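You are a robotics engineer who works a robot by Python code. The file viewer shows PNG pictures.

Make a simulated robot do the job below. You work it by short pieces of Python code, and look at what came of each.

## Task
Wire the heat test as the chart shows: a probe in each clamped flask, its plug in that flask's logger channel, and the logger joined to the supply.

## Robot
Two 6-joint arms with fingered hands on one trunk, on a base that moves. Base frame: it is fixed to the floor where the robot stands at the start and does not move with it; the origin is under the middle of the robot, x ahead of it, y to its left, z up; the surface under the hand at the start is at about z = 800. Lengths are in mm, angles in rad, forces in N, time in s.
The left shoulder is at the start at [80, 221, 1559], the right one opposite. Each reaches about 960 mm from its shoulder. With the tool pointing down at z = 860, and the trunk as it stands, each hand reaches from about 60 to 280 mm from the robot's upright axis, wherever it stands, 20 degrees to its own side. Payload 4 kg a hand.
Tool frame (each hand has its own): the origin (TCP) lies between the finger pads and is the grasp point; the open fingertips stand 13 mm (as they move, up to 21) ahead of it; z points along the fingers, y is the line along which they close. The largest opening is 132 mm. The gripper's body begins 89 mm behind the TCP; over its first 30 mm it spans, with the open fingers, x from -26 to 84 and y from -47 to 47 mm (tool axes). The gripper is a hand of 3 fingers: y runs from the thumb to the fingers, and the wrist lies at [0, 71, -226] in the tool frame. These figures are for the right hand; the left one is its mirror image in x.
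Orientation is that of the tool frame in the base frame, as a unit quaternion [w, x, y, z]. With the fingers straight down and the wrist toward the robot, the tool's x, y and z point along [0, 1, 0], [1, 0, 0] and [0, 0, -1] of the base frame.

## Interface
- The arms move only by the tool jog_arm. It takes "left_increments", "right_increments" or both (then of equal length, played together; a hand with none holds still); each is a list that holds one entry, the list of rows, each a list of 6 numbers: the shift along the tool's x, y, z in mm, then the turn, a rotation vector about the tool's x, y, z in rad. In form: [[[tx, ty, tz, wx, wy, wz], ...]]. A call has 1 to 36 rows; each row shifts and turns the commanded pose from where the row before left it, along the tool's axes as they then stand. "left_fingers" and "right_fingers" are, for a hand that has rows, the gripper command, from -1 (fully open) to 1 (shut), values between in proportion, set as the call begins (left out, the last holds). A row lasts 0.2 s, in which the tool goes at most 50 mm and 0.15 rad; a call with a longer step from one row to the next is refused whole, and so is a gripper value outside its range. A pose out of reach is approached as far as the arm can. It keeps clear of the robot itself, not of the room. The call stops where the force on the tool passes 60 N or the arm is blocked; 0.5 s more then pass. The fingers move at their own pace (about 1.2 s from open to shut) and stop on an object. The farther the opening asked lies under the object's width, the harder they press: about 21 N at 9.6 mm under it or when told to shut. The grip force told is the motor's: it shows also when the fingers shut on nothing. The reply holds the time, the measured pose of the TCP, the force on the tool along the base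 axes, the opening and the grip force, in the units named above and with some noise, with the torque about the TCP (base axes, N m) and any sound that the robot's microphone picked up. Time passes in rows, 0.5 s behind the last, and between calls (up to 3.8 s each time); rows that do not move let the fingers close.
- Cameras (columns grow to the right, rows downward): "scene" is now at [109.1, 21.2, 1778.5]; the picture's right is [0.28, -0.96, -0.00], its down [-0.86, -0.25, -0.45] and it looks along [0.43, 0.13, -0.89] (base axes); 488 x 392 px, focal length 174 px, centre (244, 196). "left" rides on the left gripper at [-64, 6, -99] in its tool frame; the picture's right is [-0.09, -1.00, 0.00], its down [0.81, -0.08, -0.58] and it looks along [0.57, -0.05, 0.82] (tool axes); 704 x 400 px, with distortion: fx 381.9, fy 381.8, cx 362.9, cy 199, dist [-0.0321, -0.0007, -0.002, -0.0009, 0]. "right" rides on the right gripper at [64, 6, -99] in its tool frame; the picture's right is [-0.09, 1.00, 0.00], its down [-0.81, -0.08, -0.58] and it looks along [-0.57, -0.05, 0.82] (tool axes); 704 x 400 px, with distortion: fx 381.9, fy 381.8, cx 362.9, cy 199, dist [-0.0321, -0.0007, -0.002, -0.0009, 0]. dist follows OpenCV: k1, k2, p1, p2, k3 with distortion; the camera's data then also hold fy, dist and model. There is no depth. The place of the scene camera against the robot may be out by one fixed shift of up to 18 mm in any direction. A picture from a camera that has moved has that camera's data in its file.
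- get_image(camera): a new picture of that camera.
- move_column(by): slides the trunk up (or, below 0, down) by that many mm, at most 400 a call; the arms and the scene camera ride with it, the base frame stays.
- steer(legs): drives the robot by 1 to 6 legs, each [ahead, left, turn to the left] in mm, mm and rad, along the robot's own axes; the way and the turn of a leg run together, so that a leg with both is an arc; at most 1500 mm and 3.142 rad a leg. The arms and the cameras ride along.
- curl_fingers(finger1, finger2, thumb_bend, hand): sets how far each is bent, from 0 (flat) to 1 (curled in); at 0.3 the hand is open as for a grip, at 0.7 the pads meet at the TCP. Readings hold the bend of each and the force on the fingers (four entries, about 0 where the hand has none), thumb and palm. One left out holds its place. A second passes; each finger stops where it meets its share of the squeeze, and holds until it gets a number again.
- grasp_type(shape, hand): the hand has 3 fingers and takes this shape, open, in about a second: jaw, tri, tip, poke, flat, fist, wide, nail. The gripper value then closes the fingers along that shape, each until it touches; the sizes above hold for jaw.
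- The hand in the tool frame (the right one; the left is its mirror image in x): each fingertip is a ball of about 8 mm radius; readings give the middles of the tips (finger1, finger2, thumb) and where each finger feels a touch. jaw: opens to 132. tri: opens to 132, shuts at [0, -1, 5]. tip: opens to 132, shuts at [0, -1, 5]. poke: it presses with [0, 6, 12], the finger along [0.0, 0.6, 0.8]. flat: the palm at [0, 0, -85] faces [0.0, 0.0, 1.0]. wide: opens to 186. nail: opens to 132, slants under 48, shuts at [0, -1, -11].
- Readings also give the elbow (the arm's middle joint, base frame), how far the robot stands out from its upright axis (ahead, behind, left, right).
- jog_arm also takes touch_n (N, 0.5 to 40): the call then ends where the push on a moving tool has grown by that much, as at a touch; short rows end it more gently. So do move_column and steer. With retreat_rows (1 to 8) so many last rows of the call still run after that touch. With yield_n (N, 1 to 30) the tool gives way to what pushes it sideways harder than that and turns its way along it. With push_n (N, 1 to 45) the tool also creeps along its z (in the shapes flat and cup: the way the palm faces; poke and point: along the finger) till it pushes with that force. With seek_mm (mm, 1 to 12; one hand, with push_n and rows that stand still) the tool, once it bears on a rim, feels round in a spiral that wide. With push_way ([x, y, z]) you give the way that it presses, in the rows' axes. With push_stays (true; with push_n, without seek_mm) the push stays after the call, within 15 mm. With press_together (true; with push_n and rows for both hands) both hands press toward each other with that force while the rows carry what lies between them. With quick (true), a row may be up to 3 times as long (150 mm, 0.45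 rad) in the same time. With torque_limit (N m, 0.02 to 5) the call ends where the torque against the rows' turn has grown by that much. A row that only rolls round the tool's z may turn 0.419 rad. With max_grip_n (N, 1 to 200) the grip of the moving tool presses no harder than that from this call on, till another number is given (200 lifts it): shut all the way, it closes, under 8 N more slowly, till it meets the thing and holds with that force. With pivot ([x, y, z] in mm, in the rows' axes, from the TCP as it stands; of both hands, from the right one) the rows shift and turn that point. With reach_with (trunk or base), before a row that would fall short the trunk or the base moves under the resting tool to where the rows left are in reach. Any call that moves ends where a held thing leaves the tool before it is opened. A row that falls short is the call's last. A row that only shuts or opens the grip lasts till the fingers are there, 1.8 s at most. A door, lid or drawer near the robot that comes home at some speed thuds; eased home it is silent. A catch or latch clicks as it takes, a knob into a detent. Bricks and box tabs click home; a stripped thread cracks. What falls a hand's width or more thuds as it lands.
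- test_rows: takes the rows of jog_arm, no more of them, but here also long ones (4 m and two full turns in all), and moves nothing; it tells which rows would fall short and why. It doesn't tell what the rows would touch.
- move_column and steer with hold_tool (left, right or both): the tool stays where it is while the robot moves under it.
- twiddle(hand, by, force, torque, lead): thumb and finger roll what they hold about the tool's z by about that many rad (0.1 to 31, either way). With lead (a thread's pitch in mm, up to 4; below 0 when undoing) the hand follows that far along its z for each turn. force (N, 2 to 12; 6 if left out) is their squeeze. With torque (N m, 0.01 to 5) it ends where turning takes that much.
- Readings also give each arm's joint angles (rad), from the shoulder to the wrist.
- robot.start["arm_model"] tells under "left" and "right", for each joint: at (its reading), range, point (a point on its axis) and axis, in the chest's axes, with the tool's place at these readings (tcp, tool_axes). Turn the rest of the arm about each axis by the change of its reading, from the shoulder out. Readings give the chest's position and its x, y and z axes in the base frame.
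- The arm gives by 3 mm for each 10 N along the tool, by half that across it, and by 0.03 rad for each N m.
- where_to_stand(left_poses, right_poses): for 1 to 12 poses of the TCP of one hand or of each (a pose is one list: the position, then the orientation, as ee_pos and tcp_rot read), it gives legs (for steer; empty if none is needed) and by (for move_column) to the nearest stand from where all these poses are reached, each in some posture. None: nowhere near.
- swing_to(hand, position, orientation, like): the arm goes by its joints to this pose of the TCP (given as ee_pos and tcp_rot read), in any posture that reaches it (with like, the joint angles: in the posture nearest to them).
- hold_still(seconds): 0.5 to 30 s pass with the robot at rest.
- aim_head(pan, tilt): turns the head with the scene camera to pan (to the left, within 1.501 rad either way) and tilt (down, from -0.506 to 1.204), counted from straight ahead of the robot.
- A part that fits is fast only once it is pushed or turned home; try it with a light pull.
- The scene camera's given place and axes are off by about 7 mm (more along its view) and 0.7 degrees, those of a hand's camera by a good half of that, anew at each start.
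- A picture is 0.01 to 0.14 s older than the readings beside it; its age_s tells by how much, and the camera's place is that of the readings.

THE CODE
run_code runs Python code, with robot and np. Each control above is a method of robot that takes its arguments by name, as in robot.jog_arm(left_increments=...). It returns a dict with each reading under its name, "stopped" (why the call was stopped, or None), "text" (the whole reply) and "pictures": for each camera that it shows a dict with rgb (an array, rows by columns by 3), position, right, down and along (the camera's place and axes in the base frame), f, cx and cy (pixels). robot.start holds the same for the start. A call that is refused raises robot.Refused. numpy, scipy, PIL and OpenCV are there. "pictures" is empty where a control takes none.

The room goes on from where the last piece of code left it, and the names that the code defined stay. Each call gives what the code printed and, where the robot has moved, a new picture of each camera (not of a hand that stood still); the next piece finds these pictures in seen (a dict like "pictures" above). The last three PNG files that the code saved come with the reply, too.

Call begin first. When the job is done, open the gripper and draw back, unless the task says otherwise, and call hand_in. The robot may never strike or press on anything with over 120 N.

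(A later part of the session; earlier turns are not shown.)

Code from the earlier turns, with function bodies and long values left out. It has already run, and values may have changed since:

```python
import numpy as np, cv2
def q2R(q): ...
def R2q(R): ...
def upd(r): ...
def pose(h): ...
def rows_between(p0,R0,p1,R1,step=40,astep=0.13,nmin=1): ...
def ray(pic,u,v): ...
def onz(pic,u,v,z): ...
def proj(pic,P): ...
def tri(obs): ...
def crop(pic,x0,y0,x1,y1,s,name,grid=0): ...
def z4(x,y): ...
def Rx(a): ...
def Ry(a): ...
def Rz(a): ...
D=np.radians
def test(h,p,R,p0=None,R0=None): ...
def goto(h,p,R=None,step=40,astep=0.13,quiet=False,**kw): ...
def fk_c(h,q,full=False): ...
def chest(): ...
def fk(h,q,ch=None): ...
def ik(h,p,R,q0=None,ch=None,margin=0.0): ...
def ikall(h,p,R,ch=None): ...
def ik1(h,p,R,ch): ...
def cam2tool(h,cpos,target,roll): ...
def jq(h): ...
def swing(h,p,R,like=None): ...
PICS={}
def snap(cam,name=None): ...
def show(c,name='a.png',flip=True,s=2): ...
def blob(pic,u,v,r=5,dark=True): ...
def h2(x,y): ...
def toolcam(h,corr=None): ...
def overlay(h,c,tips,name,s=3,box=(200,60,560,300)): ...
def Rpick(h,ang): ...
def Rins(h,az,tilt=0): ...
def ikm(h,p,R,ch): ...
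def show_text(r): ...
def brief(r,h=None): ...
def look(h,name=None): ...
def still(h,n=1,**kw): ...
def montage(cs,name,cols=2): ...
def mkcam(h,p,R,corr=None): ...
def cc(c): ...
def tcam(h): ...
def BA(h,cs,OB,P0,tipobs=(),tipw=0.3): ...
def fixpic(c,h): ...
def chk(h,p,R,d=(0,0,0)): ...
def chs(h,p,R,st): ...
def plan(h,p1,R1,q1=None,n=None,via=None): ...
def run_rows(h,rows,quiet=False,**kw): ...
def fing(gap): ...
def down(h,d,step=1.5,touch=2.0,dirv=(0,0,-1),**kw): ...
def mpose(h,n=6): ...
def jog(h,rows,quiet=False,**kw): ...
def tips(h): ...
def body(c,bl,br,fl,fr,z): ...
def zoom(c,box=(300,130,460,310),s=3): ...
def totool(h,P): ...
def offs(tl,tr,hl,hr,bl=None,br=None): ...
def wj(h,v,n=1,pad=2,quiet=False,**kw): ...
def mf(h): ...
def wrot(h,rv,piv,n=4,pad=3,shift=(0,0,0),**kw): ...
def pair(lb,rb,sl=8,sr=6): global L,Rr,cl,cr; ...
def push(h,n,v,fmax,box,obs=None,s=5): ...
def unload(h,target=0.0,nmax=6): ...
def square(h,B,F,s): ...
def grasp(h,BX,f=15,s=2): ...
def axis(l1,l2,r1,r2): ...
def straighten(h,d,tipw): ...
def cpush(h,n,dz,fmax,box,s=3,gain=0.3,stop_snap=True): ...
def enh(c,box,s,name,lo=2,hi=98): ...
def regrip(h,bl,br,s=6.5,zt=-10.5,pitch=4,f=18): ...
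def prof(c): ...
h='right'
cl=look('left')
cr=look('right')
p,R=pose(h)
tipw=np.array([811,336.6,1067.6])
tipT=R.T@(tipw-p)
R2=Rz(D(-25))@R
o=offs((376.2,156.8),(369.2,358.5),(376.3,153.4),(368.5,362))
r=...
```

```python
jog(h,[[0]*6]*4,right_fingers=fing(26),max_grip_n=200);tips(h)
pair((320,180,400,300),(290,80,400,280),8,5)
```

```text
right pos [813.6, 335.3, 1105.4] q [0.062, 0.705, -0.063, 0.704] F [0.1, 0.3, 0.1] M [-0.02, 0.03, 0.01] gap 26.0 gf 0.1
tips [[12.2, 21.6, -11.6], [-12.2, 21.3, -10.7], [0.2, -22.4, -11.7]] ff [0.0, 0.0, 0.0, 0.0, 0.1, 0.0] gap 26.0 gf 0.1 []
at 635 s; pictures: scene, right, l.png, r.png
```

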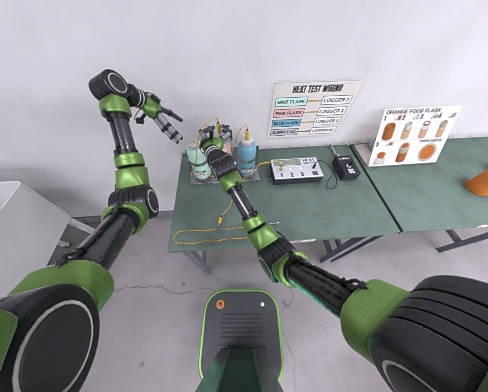

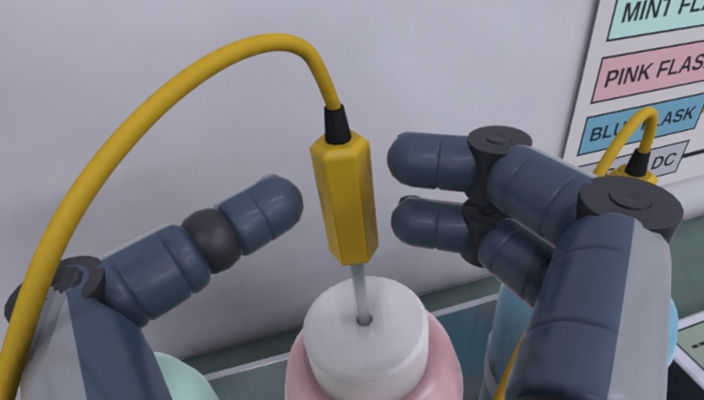

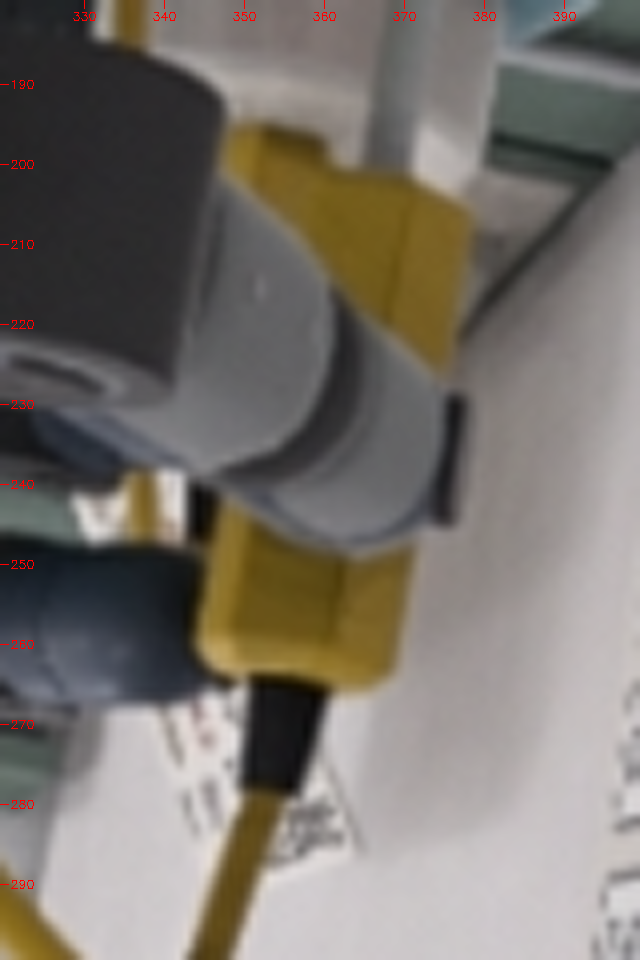

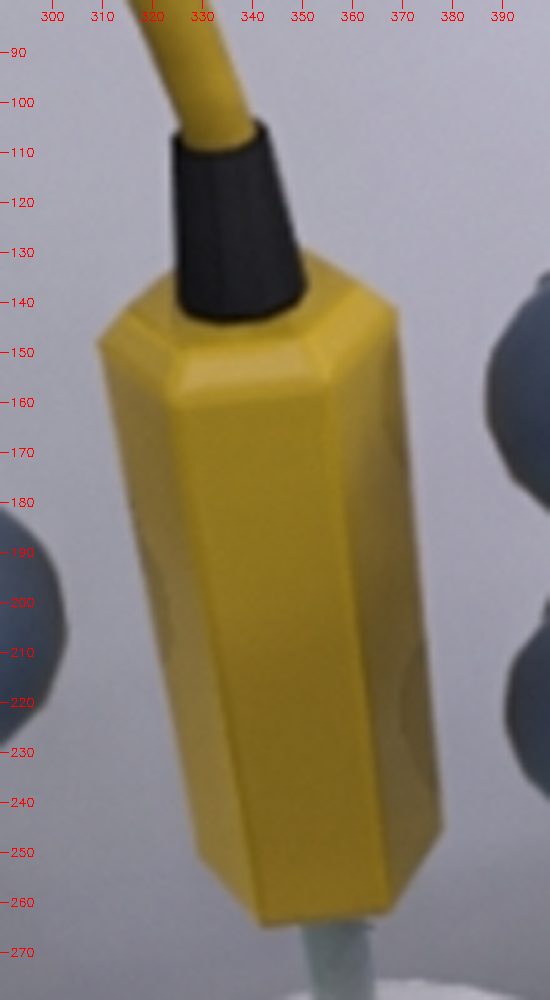

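```python
regrip(h,(353.1,278.7),(333.4,105),s=8,pitch=3,f=19)
pair((320,130,400,300),(290,80,420,340),5,3)
```

```text
boot top [ 810.4  340.2 1131.8] [0.6, 0.6] back edge in tool [15.268 -1.469 -3.824]
shift [6.899 0.567 7.253]
right pos [821.6, 335.4, 1113.8] q [0.061, 0.723, -0.062, 0.686] F [1.9, 0.7, 1.0] M [-0.05, -0.03, -0.05] gap 12.8 gf 19.1
tips [[11.6, 14.8, -11.1], [-11.3, 14.7, -9.7], [0.2, -12.0, -14.9]] ff [8.7, 8.2, 0.0, 0.0, 17.8, 0.0] gap 12.8 gf 19.1 ['right_touch: [[8.7, 9.8, -9.5], [-11.0, 9.5, -8.6], [0.5, -5.6, -15.7]]']
[ 0.63 -0.04  0.37]
at 640 s; pictures: scene, right, l.png, r.png
```

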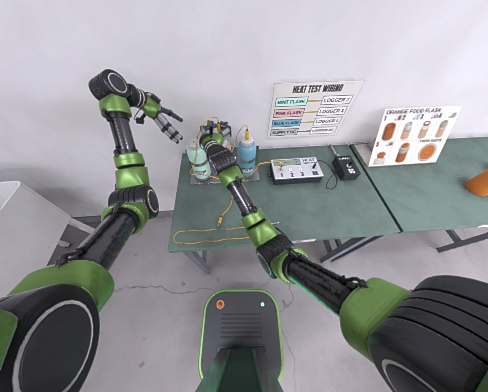

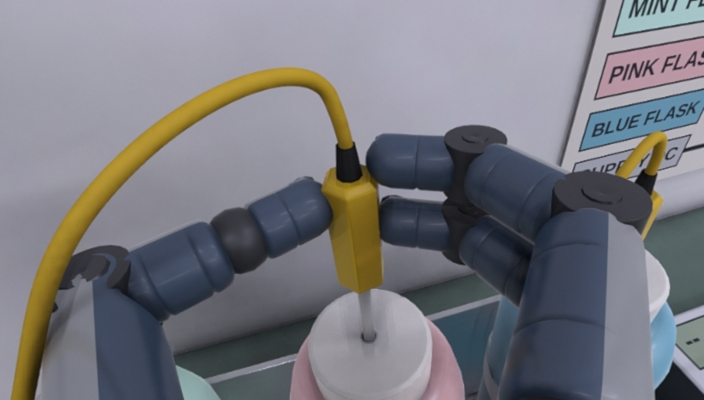

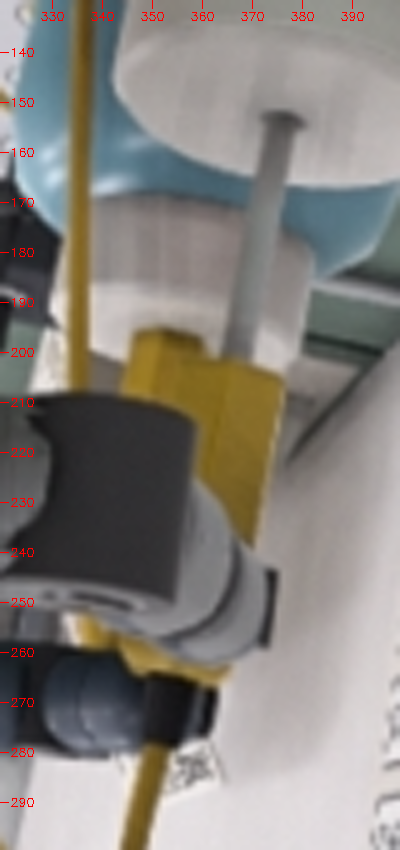

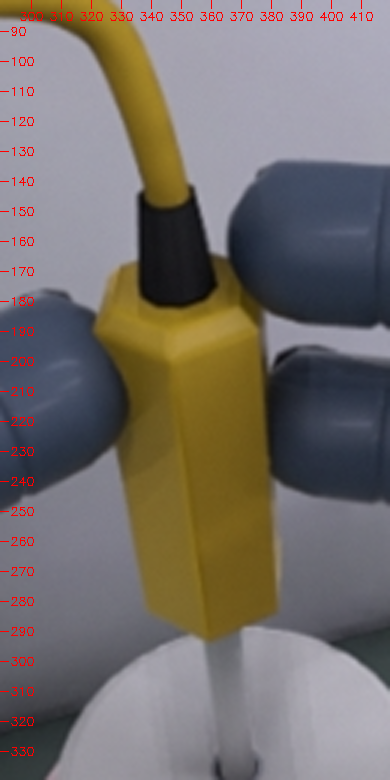

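```python
cpush(h,9,4,13,(325,125,425,300),s=3)
```

```text
[821.1, 335.6, 1113.3] [1.96 0.35 5.55] [-0.05, 0.03, -0.02] [9.3, 8.2, 0.0, 0.1, 17.6, 0.0] None
[821.4, 337.4, 1106.2] [ 1.12 -0.16  3.62] [-0.1, 0.0, 0.0] [9.1, 8.8, 0.0, 0.1, 17.6, 0.0] None
[822.2, 336.0, 1104.5] [1.96 1.19 7.63] [-0.1, 0.09, -0.05] [9.3, 8.3, 0.0, 0.1, 18.4, 0.0] None
[822.4, 335.4, 1103.1] [ 0.37  0.27 10.36] [-0.05, 0.11, 0.01] [9.9, 8.8, 0.1, 0.0, 18.0, 0.0] None
[822.8, 335.6, 1097.7] [0.5  0.18 8.52] [-0.07, 0.1, 0.0] [9.5, 9.0, 0.0, 0.0, 17.8, 0.0] None
[822.7, 336.3, 1093.3] [0.62 0.26 8.64] [0.0, 0.12, -0.01] [9.6, 8.7, 0.0, 0.1, 18.5, 0.0] None
[822.6, 337.2, 1090.0] [0.59 0.14 8.45] [-0.08, 0.11, 0.0] [9.5, 8.7, 0.0, 0.0, 18.2, 0.1] None
[823.5, 336.7, 1086.9] [1.28 0.9  9.07] [0.01, 0.12, -0.02] [9.4, 8.6, 0.0, 0.0, 18.6, 0.0] None
[821.9, 336.8, 1081.8] [-0.02 -0.25  7.9 ] [-0.02, 0.08, 0.0] [9.8, 9.3, 0.1, 0.0, 17.8, 0.0] None
tips [[11.3, 14.7, -10.0], [-11.3, 14.7, -9.7], [0.2, -12.0, -14.9]] ff [9.8, 9.3, 0.1, 0.0, 17.8, 0.0] gap 12.7 gf 18.6 ['right_touch: [[10.0, 9.9, -10.5], [-11.4, 10.6, -10.4], [-0.1, -6.2, -15.5]]']
at 650 s; pictures: scene, right, a.png
```

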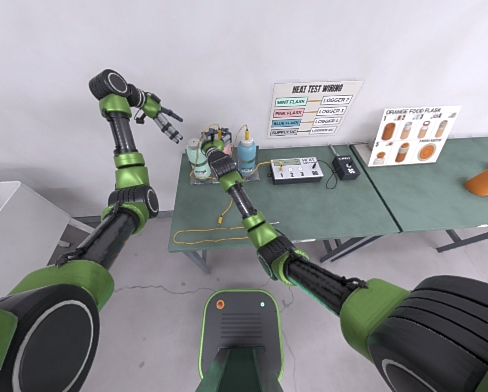

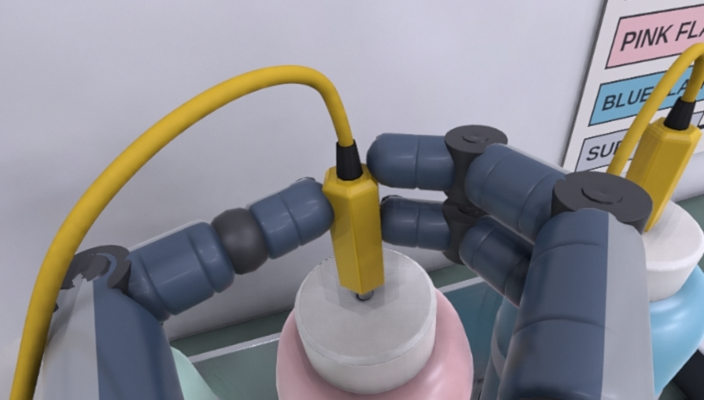

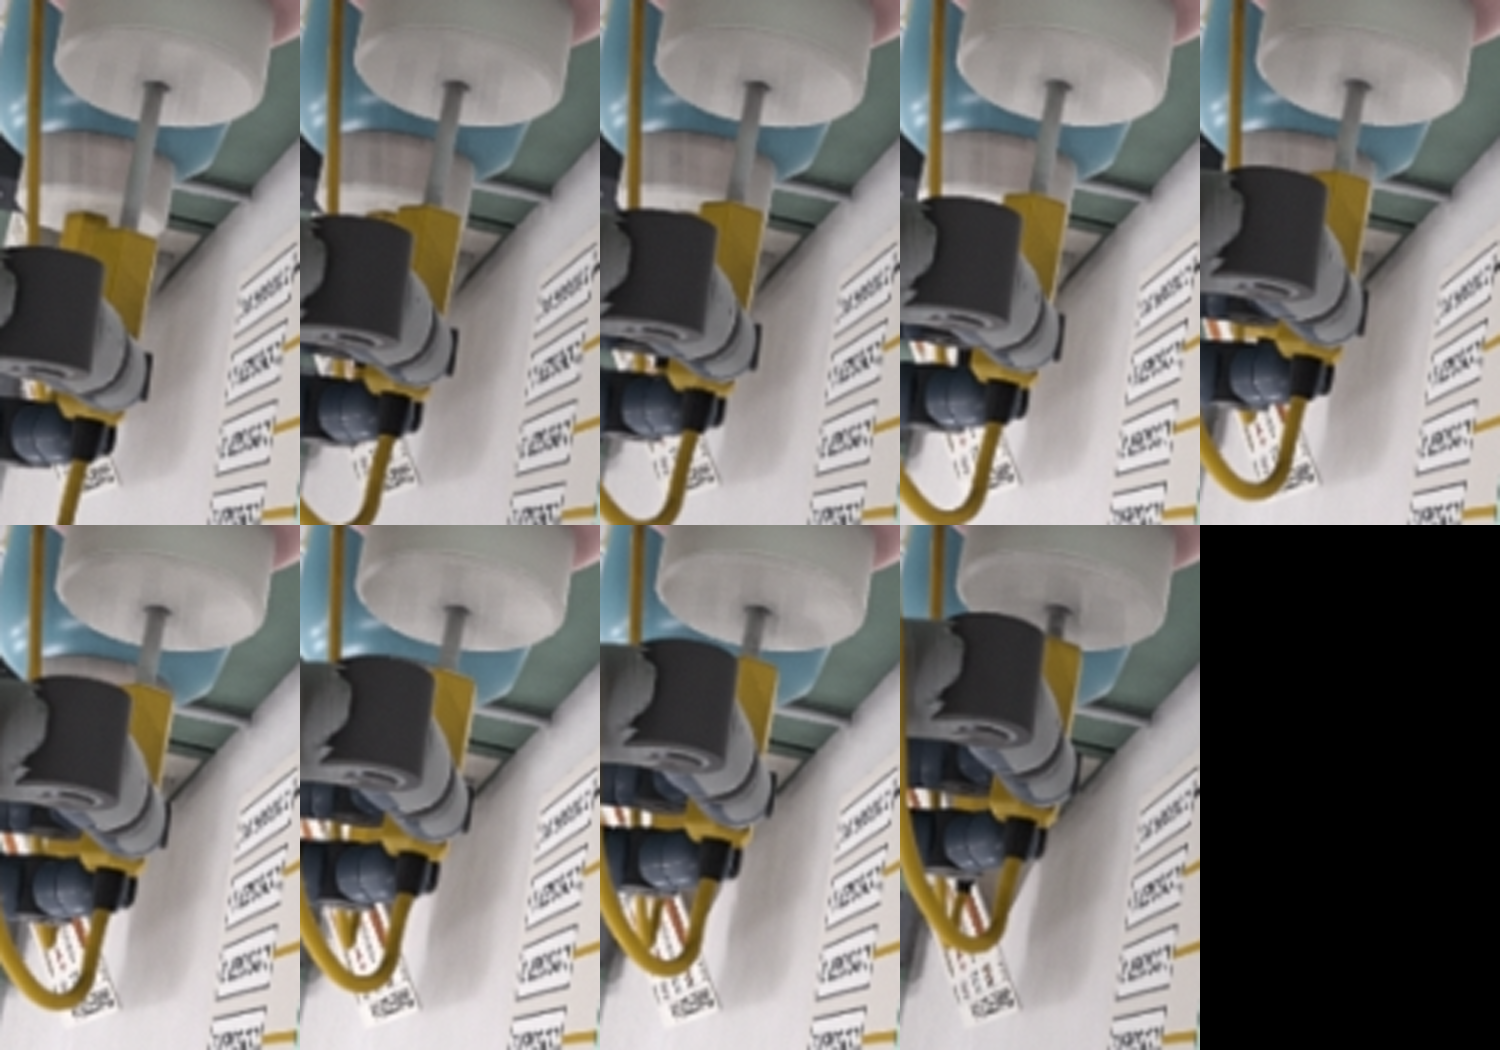

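```python
cpush(h,9,1.8,14,(335,125,415,230),s=4,stop_snap=False)
```

```text
[823.1, 336.1, 1079.2] [-0.07 -0.92  7.4 ] [-0.04, 0.08, 0.03] [9.8, 9.4, 0.0, 0.0, 17.8, 0.0] None
[823.3, 336.5, 1078.0] [-0.1   0.22  7.96] [-0.06, 0.1, -0.03] [9.7, 9.0, 0.0, 0.0, 18.3, 0.0] None
[822.6, 336.3, 1076.1] [-0.36 -0.21  8.08] [-0.02, 0.1, 0.0] [9.8, 9.4, 0.1, 0.0, 18.0, 0.0] None
[823.4, 336.1, 1073.8] [-0.35 -0.56  7.96] [-0.07, 0.1, 0.02] [9.7, 9.4, 0.0, 0.1, 17.9, 0.0] None
[824.2, 336.2, 1072.5] [-0.27 -0.15  7.54] [-0.06, 0.12, -0.01] [9.7, 9.5, 0.0, 0.1, 18.0, 0.0] None
[822.9, 336.0, 1071.1] [ 0.23 -0.4   8.07] [-0.1, 0.1, 0.01] [9.9, 9.4, 0.0, 0.0, 17.9, 0.1] None
heard: snap
[822.6, 337.1, 1070.3] [ 0.07  0.72 10.84] [-0.04, 0.12, -0.04] [10.0, 9.0, 0.1, 0.0, 18.8, 0.0] None
[822.4, 337.1, 1070.2] [ 1.51 -0.62 13.11] [-0.05, 0.14, 0.01] [10.1, 9.2, 0.1, 0.0, 18.2, 0.1] None
[822.5, 337.3, 1070.0] [-0.11 -0.7  15.75] [-0.06, 0.18, 0.01] [10.5, 9.6, 0.0, 0.0, 18.0, 0.1] None
tips [[11.3, 14.7, -10.0], [-11.3, 14.7, -9.7], [0.0, -11.9, -14.2]] ff [10.5, 9.6, 0.0, 0.0, 18.0, 0.1] gap 12.7 gf 19.0 ['right_touch: [[9.9, 10.1, -9.8], [-11.1, 10.2, -10.3], [-0.3, -6.4, -15.5]]']
at 660 s; pictures: scene, right, a.png
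```

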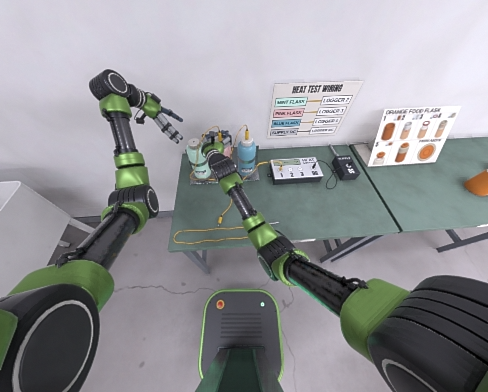

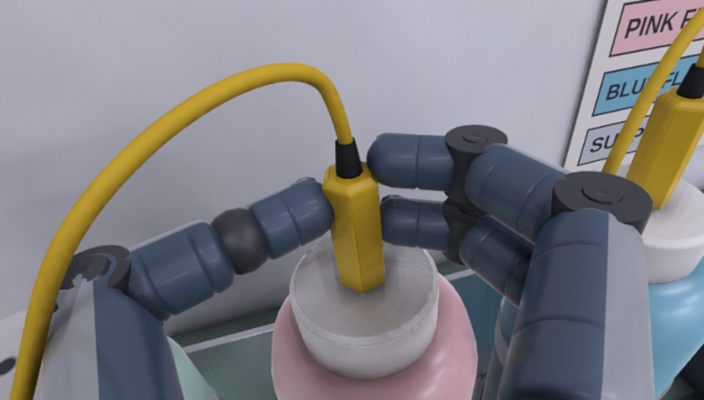

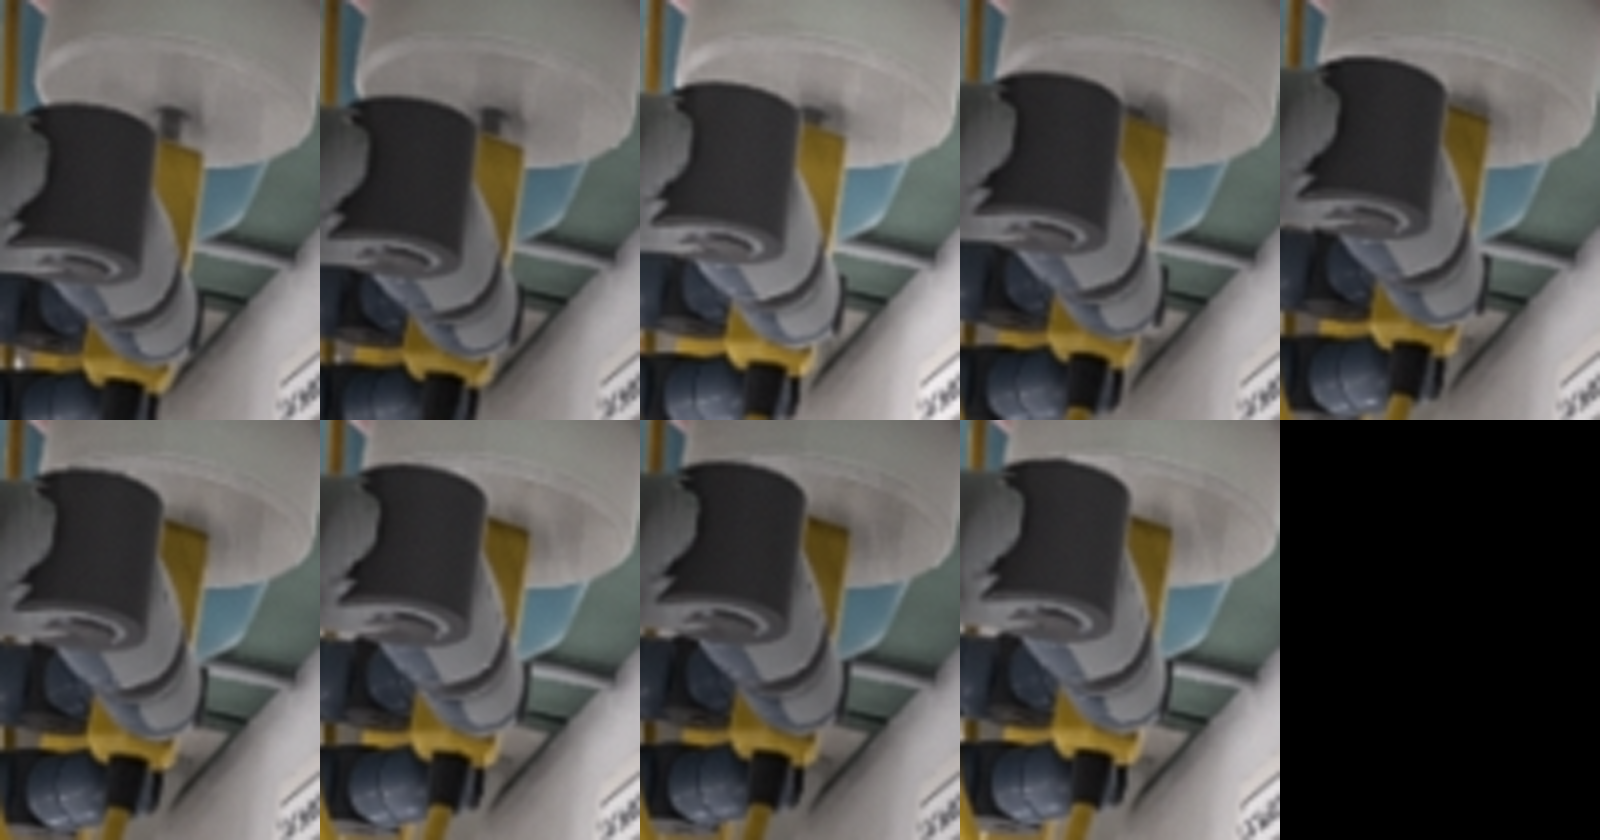

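```python
unload(h,2.0)
jog(h,[[0]*6]*4,right_fingers=fing(30),max_grip_n=200);tips(h)
jog(h,[[0,0,-10,0,0,0]]*4+[[0]*6]*2)
show(look('left'),'l.png');show(look('right'),'r.png',False)
```

```text
[822.7, 337.3, 1070.3] [-0.58  0.26  8.89]
[822.7, 337.2, 1070.7] [-0.93  1.49  3.85]
[822.7, 337.2, 1070.7] [-0.45  0.07  2.21]
right pos [822.2, 336.9, 1070.0] q [0.062, 0.723, -0.062, 0.685] F [0.0, -0.9, -0.2] M [0.02, -0.02, 0.0] gap 29.5 gf 0.0
tips [[11.8, 22.9, -9.9], [-11.6, 22.4, -10.9], [0.4, -24.4, -11.2]] ff [0.1, 0.0, 0.1, 0.1, 0.0, 0.0] gap 29.5 gf 0.0 []
right pos [782.6, 341.3, 1073.6] q [0.062, 0.723, -0.062, 0.685] F [-0.5, -0.4, 0.5] M [0.0, 0.01, -0.02] gap 29.1 gf 0.1
at 667 s; pictures: scene, right, l.png, r.png
```

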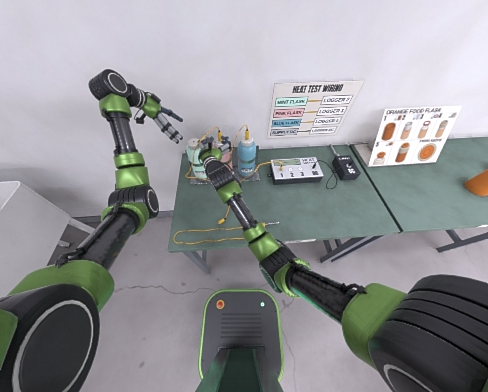

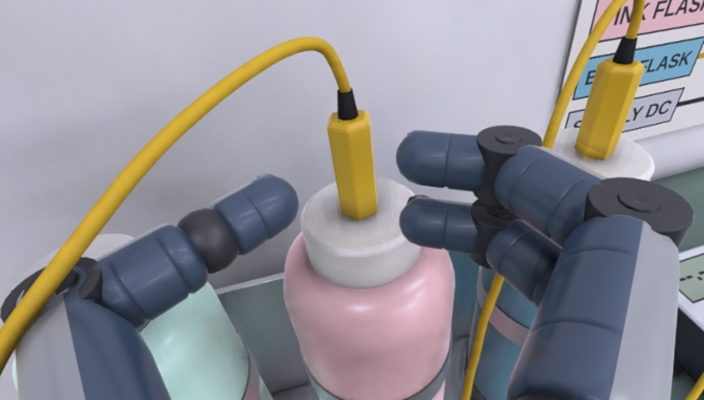

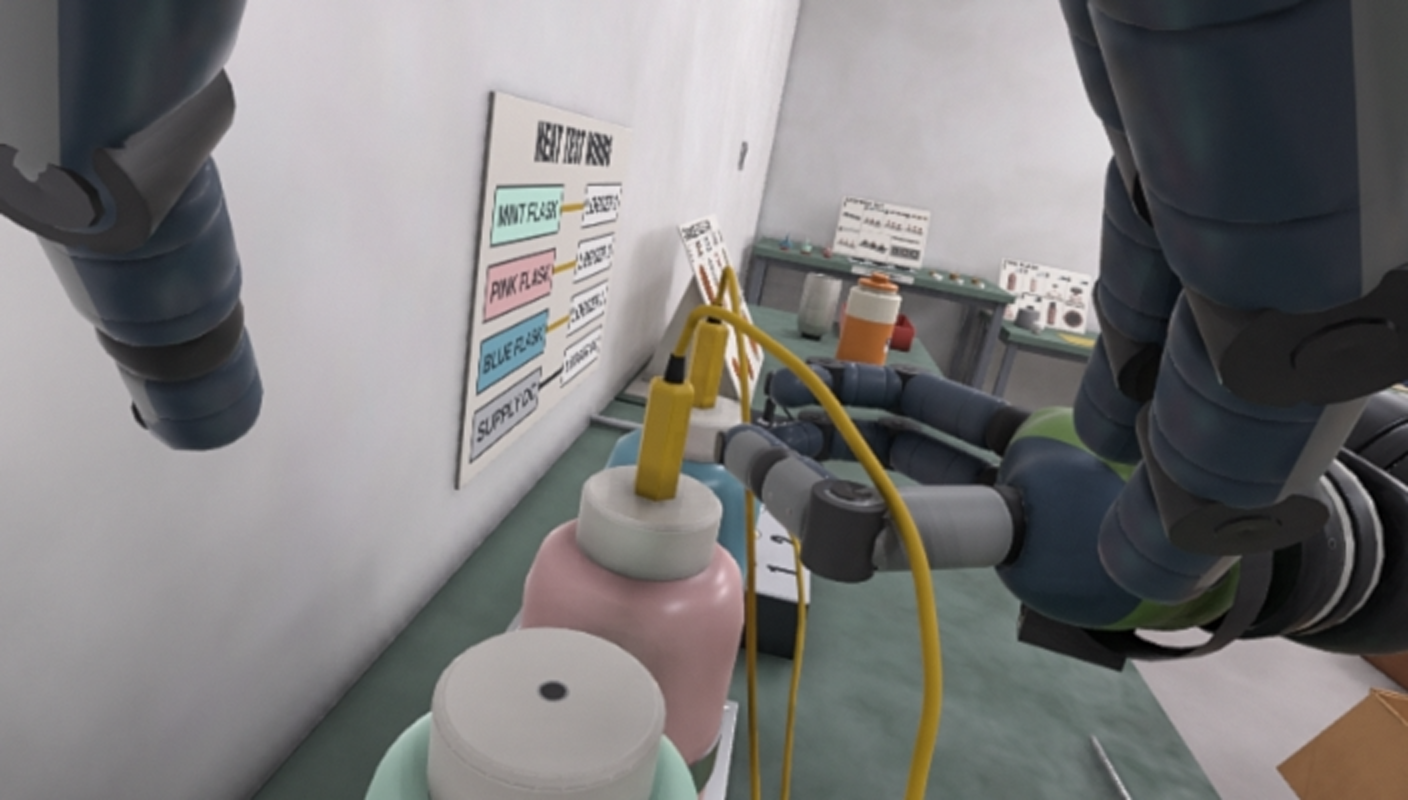

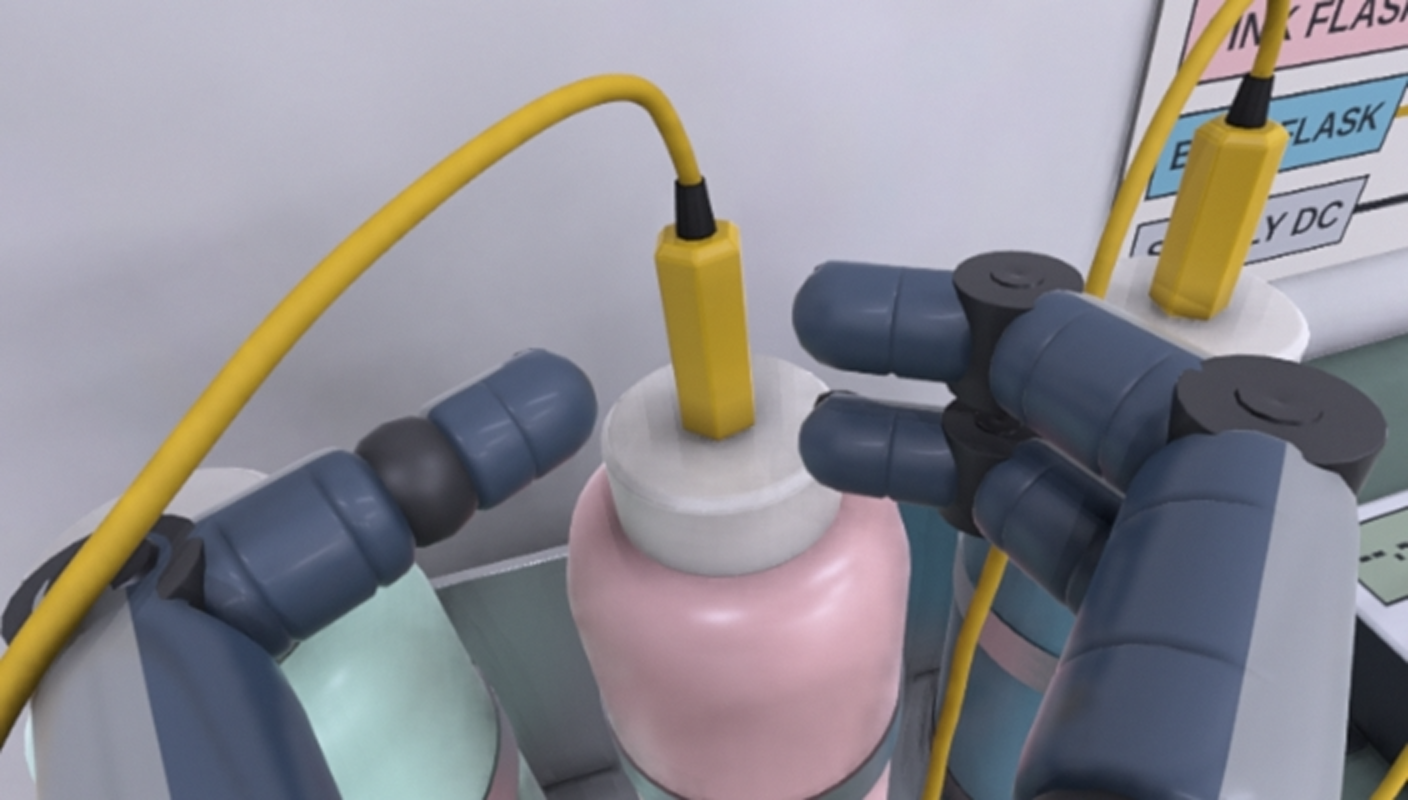

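```python
p,R=pose(h);print(jq(h),ik(h,p-R[:,2]*25,R@Rz(D(-75)),jq(h)))
jog(h,[[0,0,-3,0,0,0]]*3+[[0]*6]*1,right_fingers=0.93,max_grip_n=5)
jog(h,[[0,0,-1.5,0,0,-D(7.5)]]*10+[[0]*6]*2);print(jq(h))
show(look('left'),'l.png');show(look('right'),'r.png',False)
```

```text
[-0.592  0.386  0.     1.532 -0.162 -0.391  1.756] (array([-0.684,  0.513,  0.   ,  1.536, -0.473, -1.336,  0.917]), 0.0033148154460546633)
right pos [774.6, 345.5, 1073.5] q [0.062, 0.723, -0.062, 0.685] F [-0.4, -0.4, 0.0] M [0.01, 0.0, 0.0] gap 5.5 gf 0.1
right pos [759.5, 345.9, 1075.0] q [0.463, 0.614, 0.389, 0.507] F [-1.0, 0.6, 0.3] M [0.0, -0.01, 0.0] gap 5.0 gf 0.1
[-0.689  0.504  0.     1.557 -0.473 -1.344  0.92 ]
at 671 s; pictures: scene, right, l.png, r.png
```

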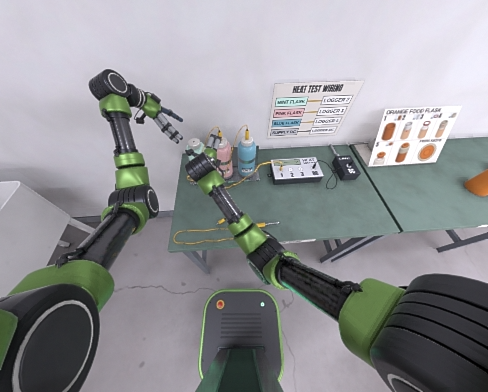

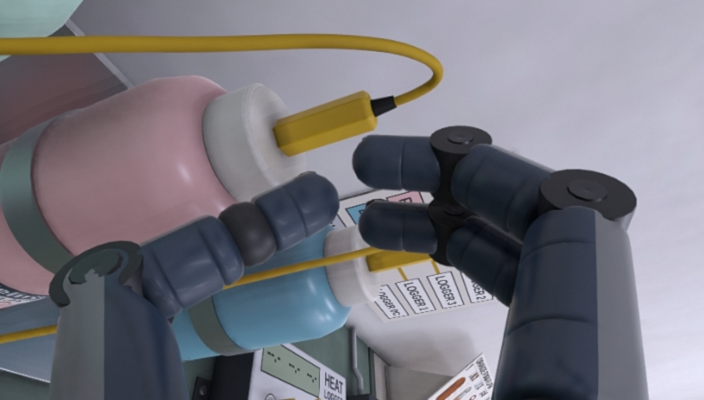

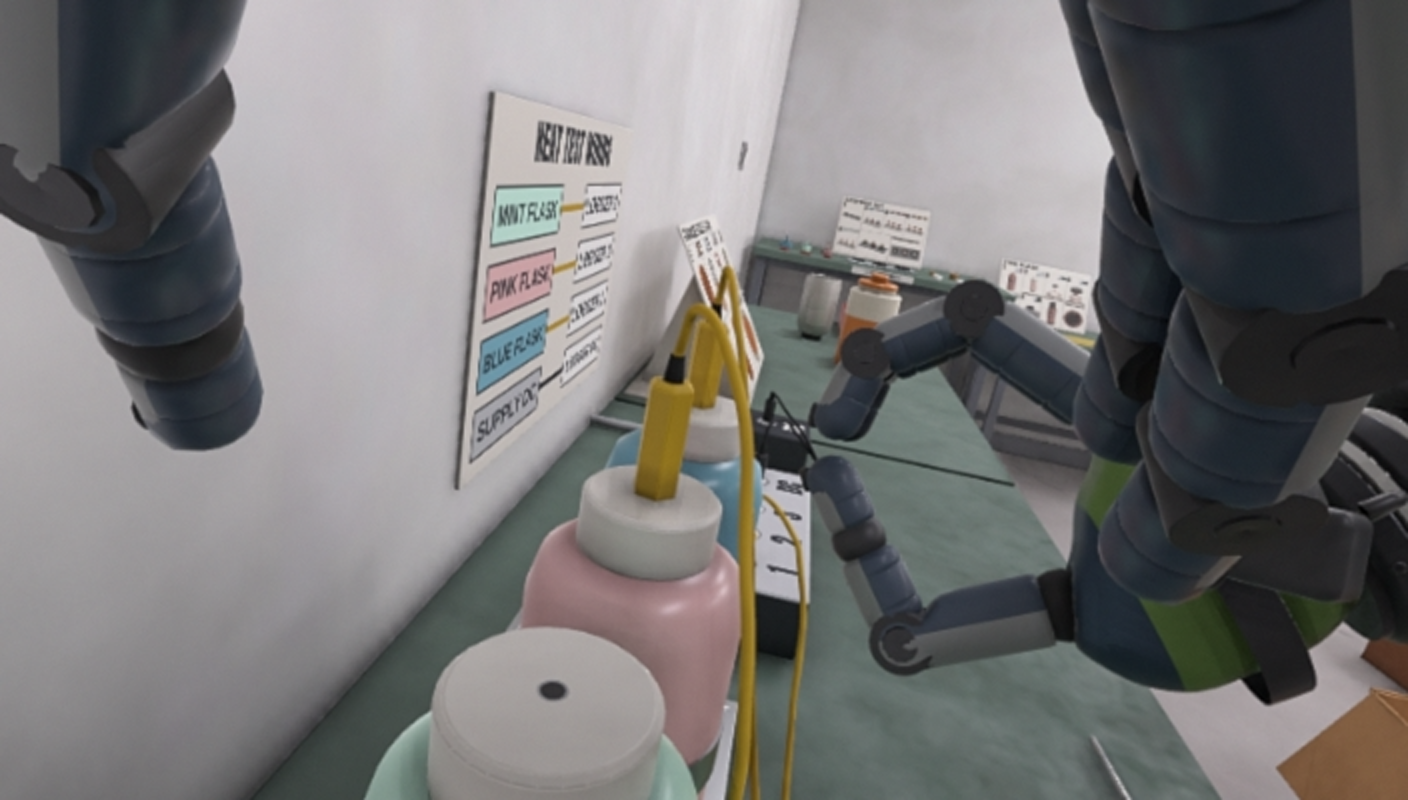

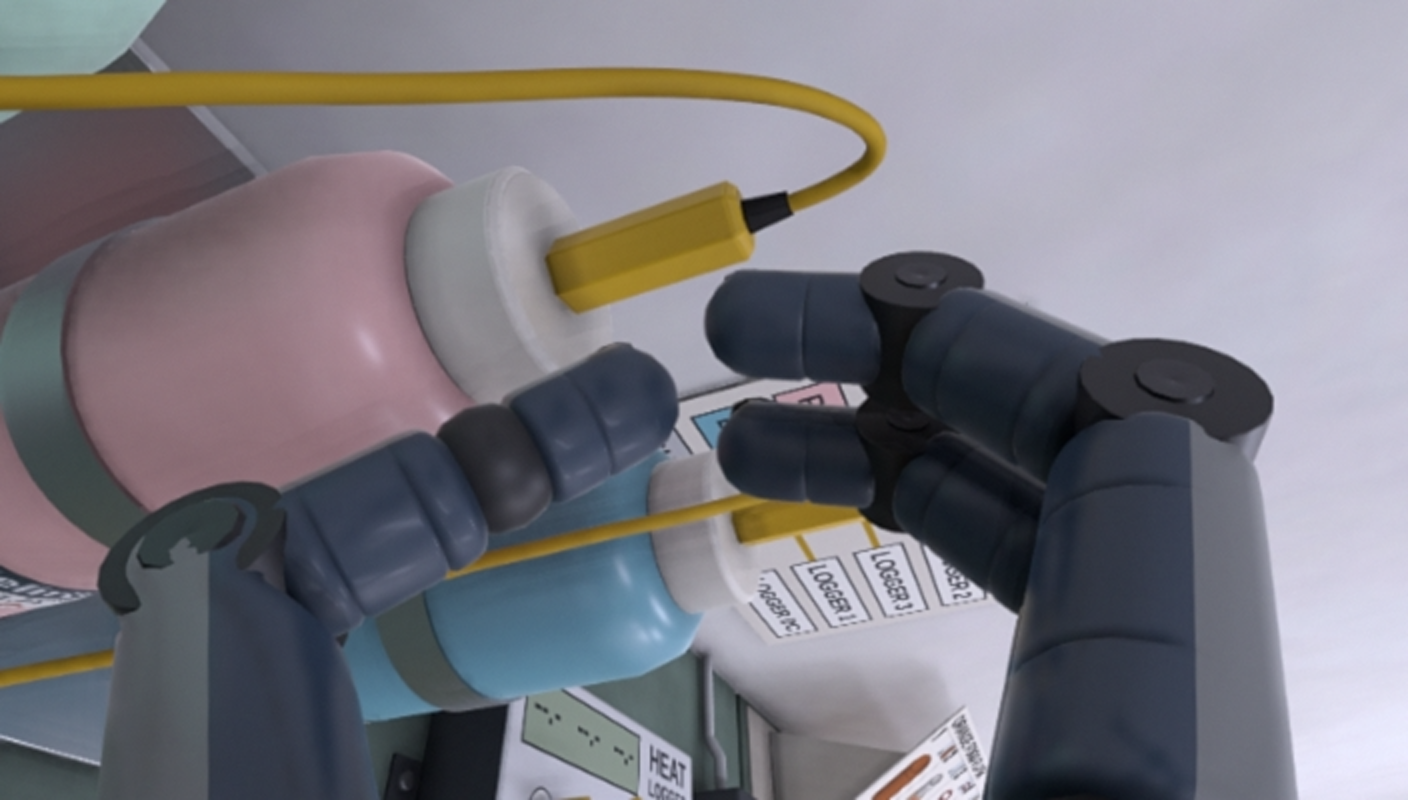

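```python
jog(h,[[0,0,-25,0,0,0]]*4,right_fingers=0.9,max_grip_n=200)
for cam,roll in [([690,190,1200],190),([680,210,1180],190),([690,190,1200],170)]:
    pr,Rr2=cam2tool('right',cam,[803,453,1075],D(roll));print(pr.round(0),ik('right',pr,Rr2,np.array([-0.2,0.69,0,1.17,0.28,-1.24,-2.69])))
print(jq('right'))
pr,Rr2=cam2tool('right',[600,-60,1230],[720,200,1075],D(190))
rows,path,w=plan('right',pr,Rr2,[-0.2,0.3,1.9,0.28,-1.24,-2.69]);print(pr,len(rows),w)
for p,R,q in path[::5]: print(p.round(0),q.round(2))
```

```text
right pos [661.2, 364.5, 1078.5] q [0.464, 0.613, 0.391, 0.506] F [-0.8, 0.2, -0.7] M [0.0, -0.03, 0.02] gap 6.0 gf 0.0
[ 732.  288. 1149.] (array([-0.317,  0.82 ,  0.   ,  1.615, -0.062, -1.671, -2.233]), 0.007675026085412032)
[ 729.  307. 1134.] (array([-0.354,  0.771,  0.   ,  1.64 , -0.109, -1.624, -2.139]), 0.007735175029234755)
[ 733.  288. 1149.] (array([-0.356,  0.707,  0.   ,  1.769, -0.119, -1.454, -2.443]), 0.007350701513797537)
[-0.848  0.367  0.     1.794 -0.564 -1.501  0.988]
[ 642.655   33.003 1169.981] 38 0.41741342666980386
[ 661.  364. 1078.] [-0.84  0.38  0.    1.77 -0.56 -1.49  0.99]
[ 659.  321. 1091.] [-0.73  0.29  0.    1.97 -0.47 -1.6   0.52]
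[ 656.  277. 1103.] [-0.58  0.24  0.    2.13 -0.36 -1.69  0.04]
[ 654.  234. 1115.] [-0.39  0.25  0.    2.23 -0.22 -1.79 -0.46]
[ 651.  190. 1127.] [-0.2   0.32  0.    2.25 -0.08 -1.87 -0.94]
[ 649.  146. 1139.] [-0.04  0.42  0.    2.21  0.04 -1.94 -1.4 ]
[ 647.  103. 1151.] [ 0.07  0.54  0.    2.14  0.13 -1.98 -1.84]
[ 644.   59. 1163.] [ 0.13  0.65  0.    2.06  0.19 -2.   -2.26]
at 672 s; pictures: scene, right
```

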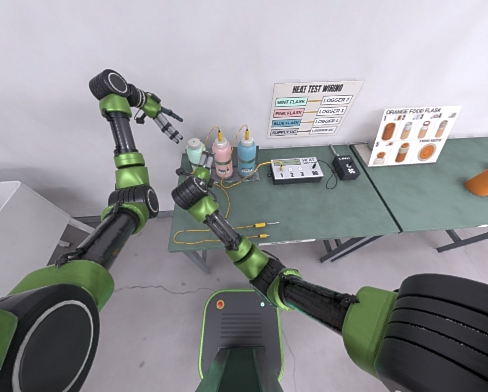

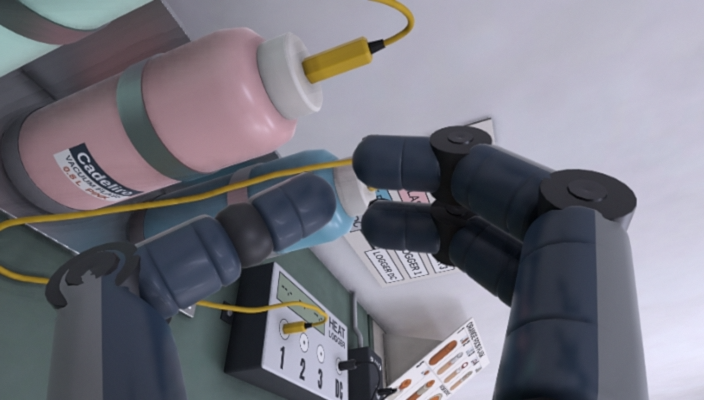

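```python
run_rows('right',rows)
goto('left',[640,560,1130],step=30)
jog('right',[[0]*6]*2,right_fingers=-1,quiet=True)
r=upd(robot.steer(legs=[[0,-100,0]]));print(r['robot x, y, heading'],r['stopped'])
c=snap('scene','sB');crop(c,130,110,350,270,6,'a.png',20)
for ang in (-90,):
    print(ik('left',np.array([492,165,830.]),Rpick('left',D(ang)),np.array([-0.56,0.02,0,1.83,-0.34,-1.24,-2.61])))
print(jq('left'))
```

```text
right pos [644.7, 31.7, 1168.8] q [0.173, -0.514, 0.823, 0.167] F [0.2, -1.0, -0.1] M [0.02, 0.02, 0.03] gap 6.0 gf 0.1
[ 0.154  0.696  0.     2.053  0.208 -2.018 -2.51 ]
left pos [640.4, 560.5, 1129.9] q [0.248, 0.731, -0.599, 0.212] F [0.2, -0.2, -0.2] M [-0.02, -0.03, 0.01] gap 131.4 gf 0.0
[40.3, 151.3, -0.006] None
(array([-0.6  , -0.01 ,  0.   ,  1.958, -0.384, -1.362, -2.57 ]), 0.011651638898892954)
[ 0.463  0.654  0.     1.847  0.698 -1.869 -2.726]
at 686 s; pictures: scene, right, left, a.png
```

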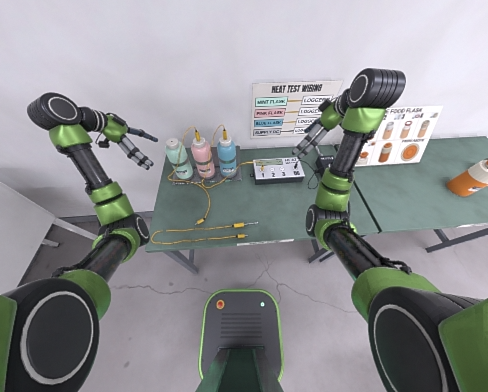

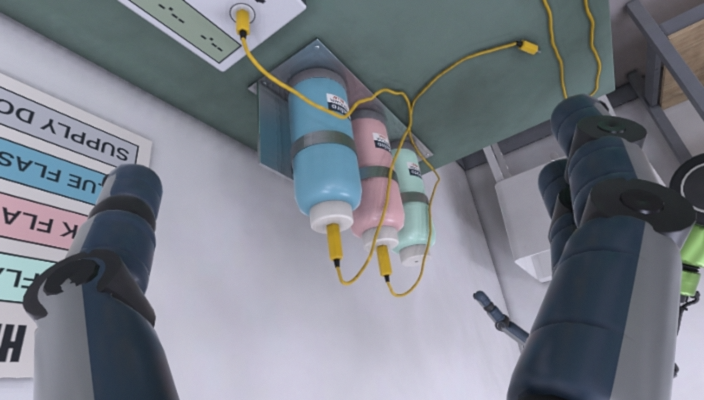

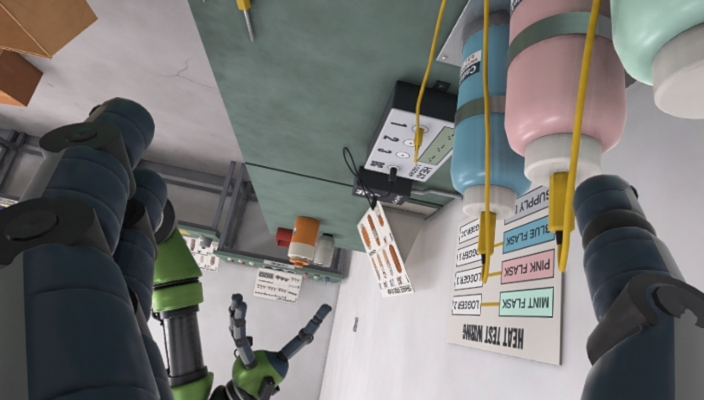

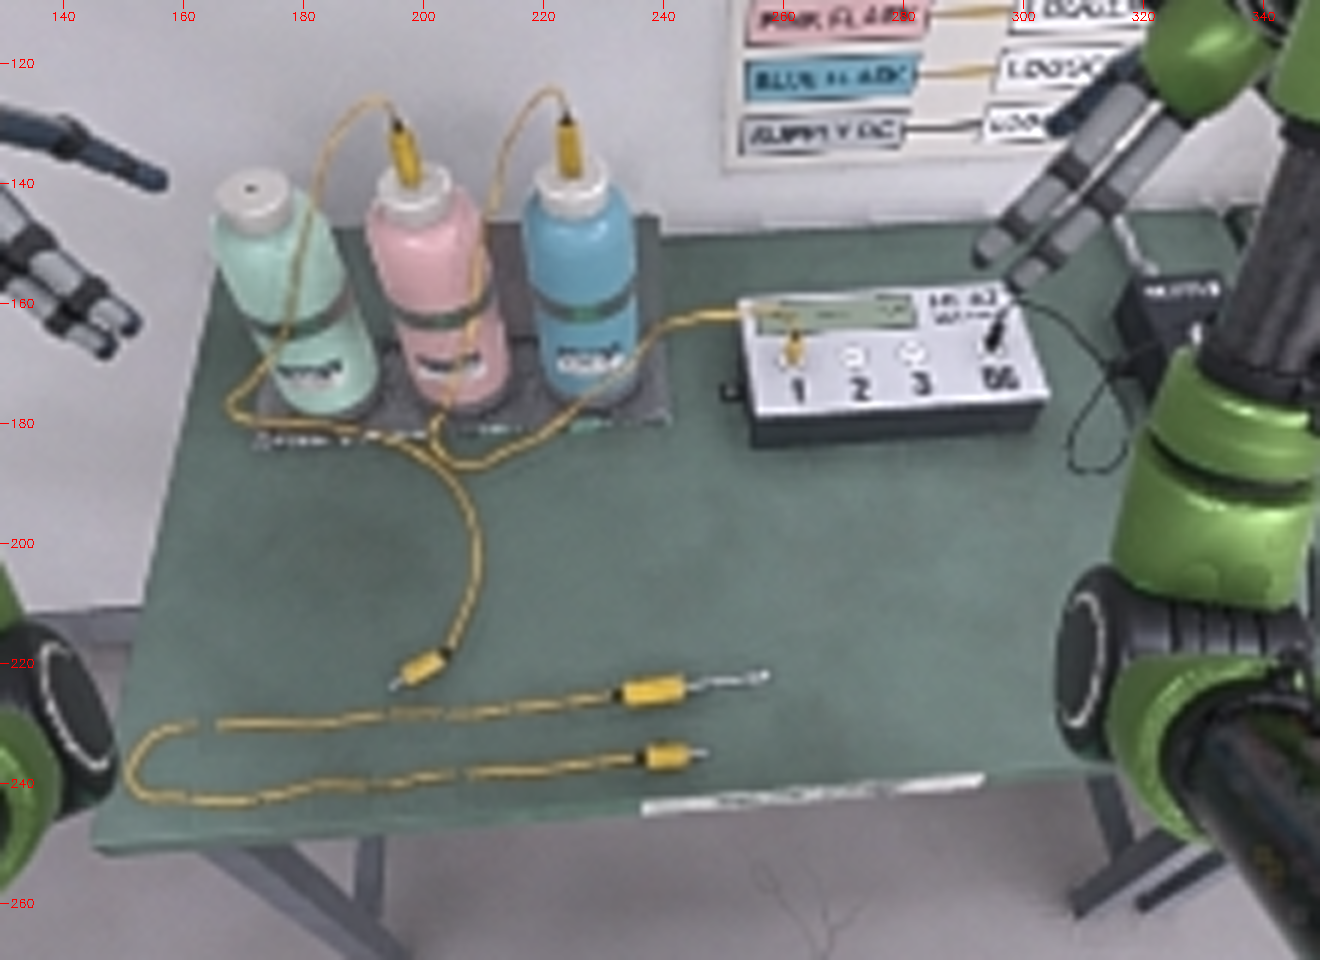

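```python
h='left'
c=PICS['sB'];print(onz(c,233,225,808),onz(c,243.5,224,808),onz(c,241,235.5,808),onz(c,200,220.5,808))
goto(h,[560,400,1100],step=30,quiet=True)
rows,path,w=plan(h,[492,165,900],Rpick('left',D(-90)),[-0.6,0.0,1.96,-0.38,-1.36,-2.57]);print(len(rows),w)
run_rows(h,rows)
jog(h,[[0]*6]*3,left_fingers=fing(24),max_grip_n=200,quiet=True)
goto(h,[492,165,835],step=20)
c=look(h,'B1');show(c,'a.png',False)
```

```text
[481.033 200.535 808.   ] [485.79  151.377 808.   ] [429.954 162.942 808.   ] [504.8   357.865 808.   ]
11 0.006453293295728718
left pos [490.6, 168.3, 901.0] q [0.003, -0.706, 0.708, 0.002] F [0.7, 0.6, -0.1] M [0.0, 0.0, -0.02] gap 131.4 gf 0.0
[-0.599  0.044  0.     2.126 -0.379 -1.564 -2.658]
left pos [493.1, 164.8, 834.2] q [0.002, -0.707, 0.708, 0.002] F [0.1, -0.5, 0.2] M [0.01, 0.01, -0.04] gap 23.7 gf 0.0
at 694 s; pictures: scene, left, a.png
```

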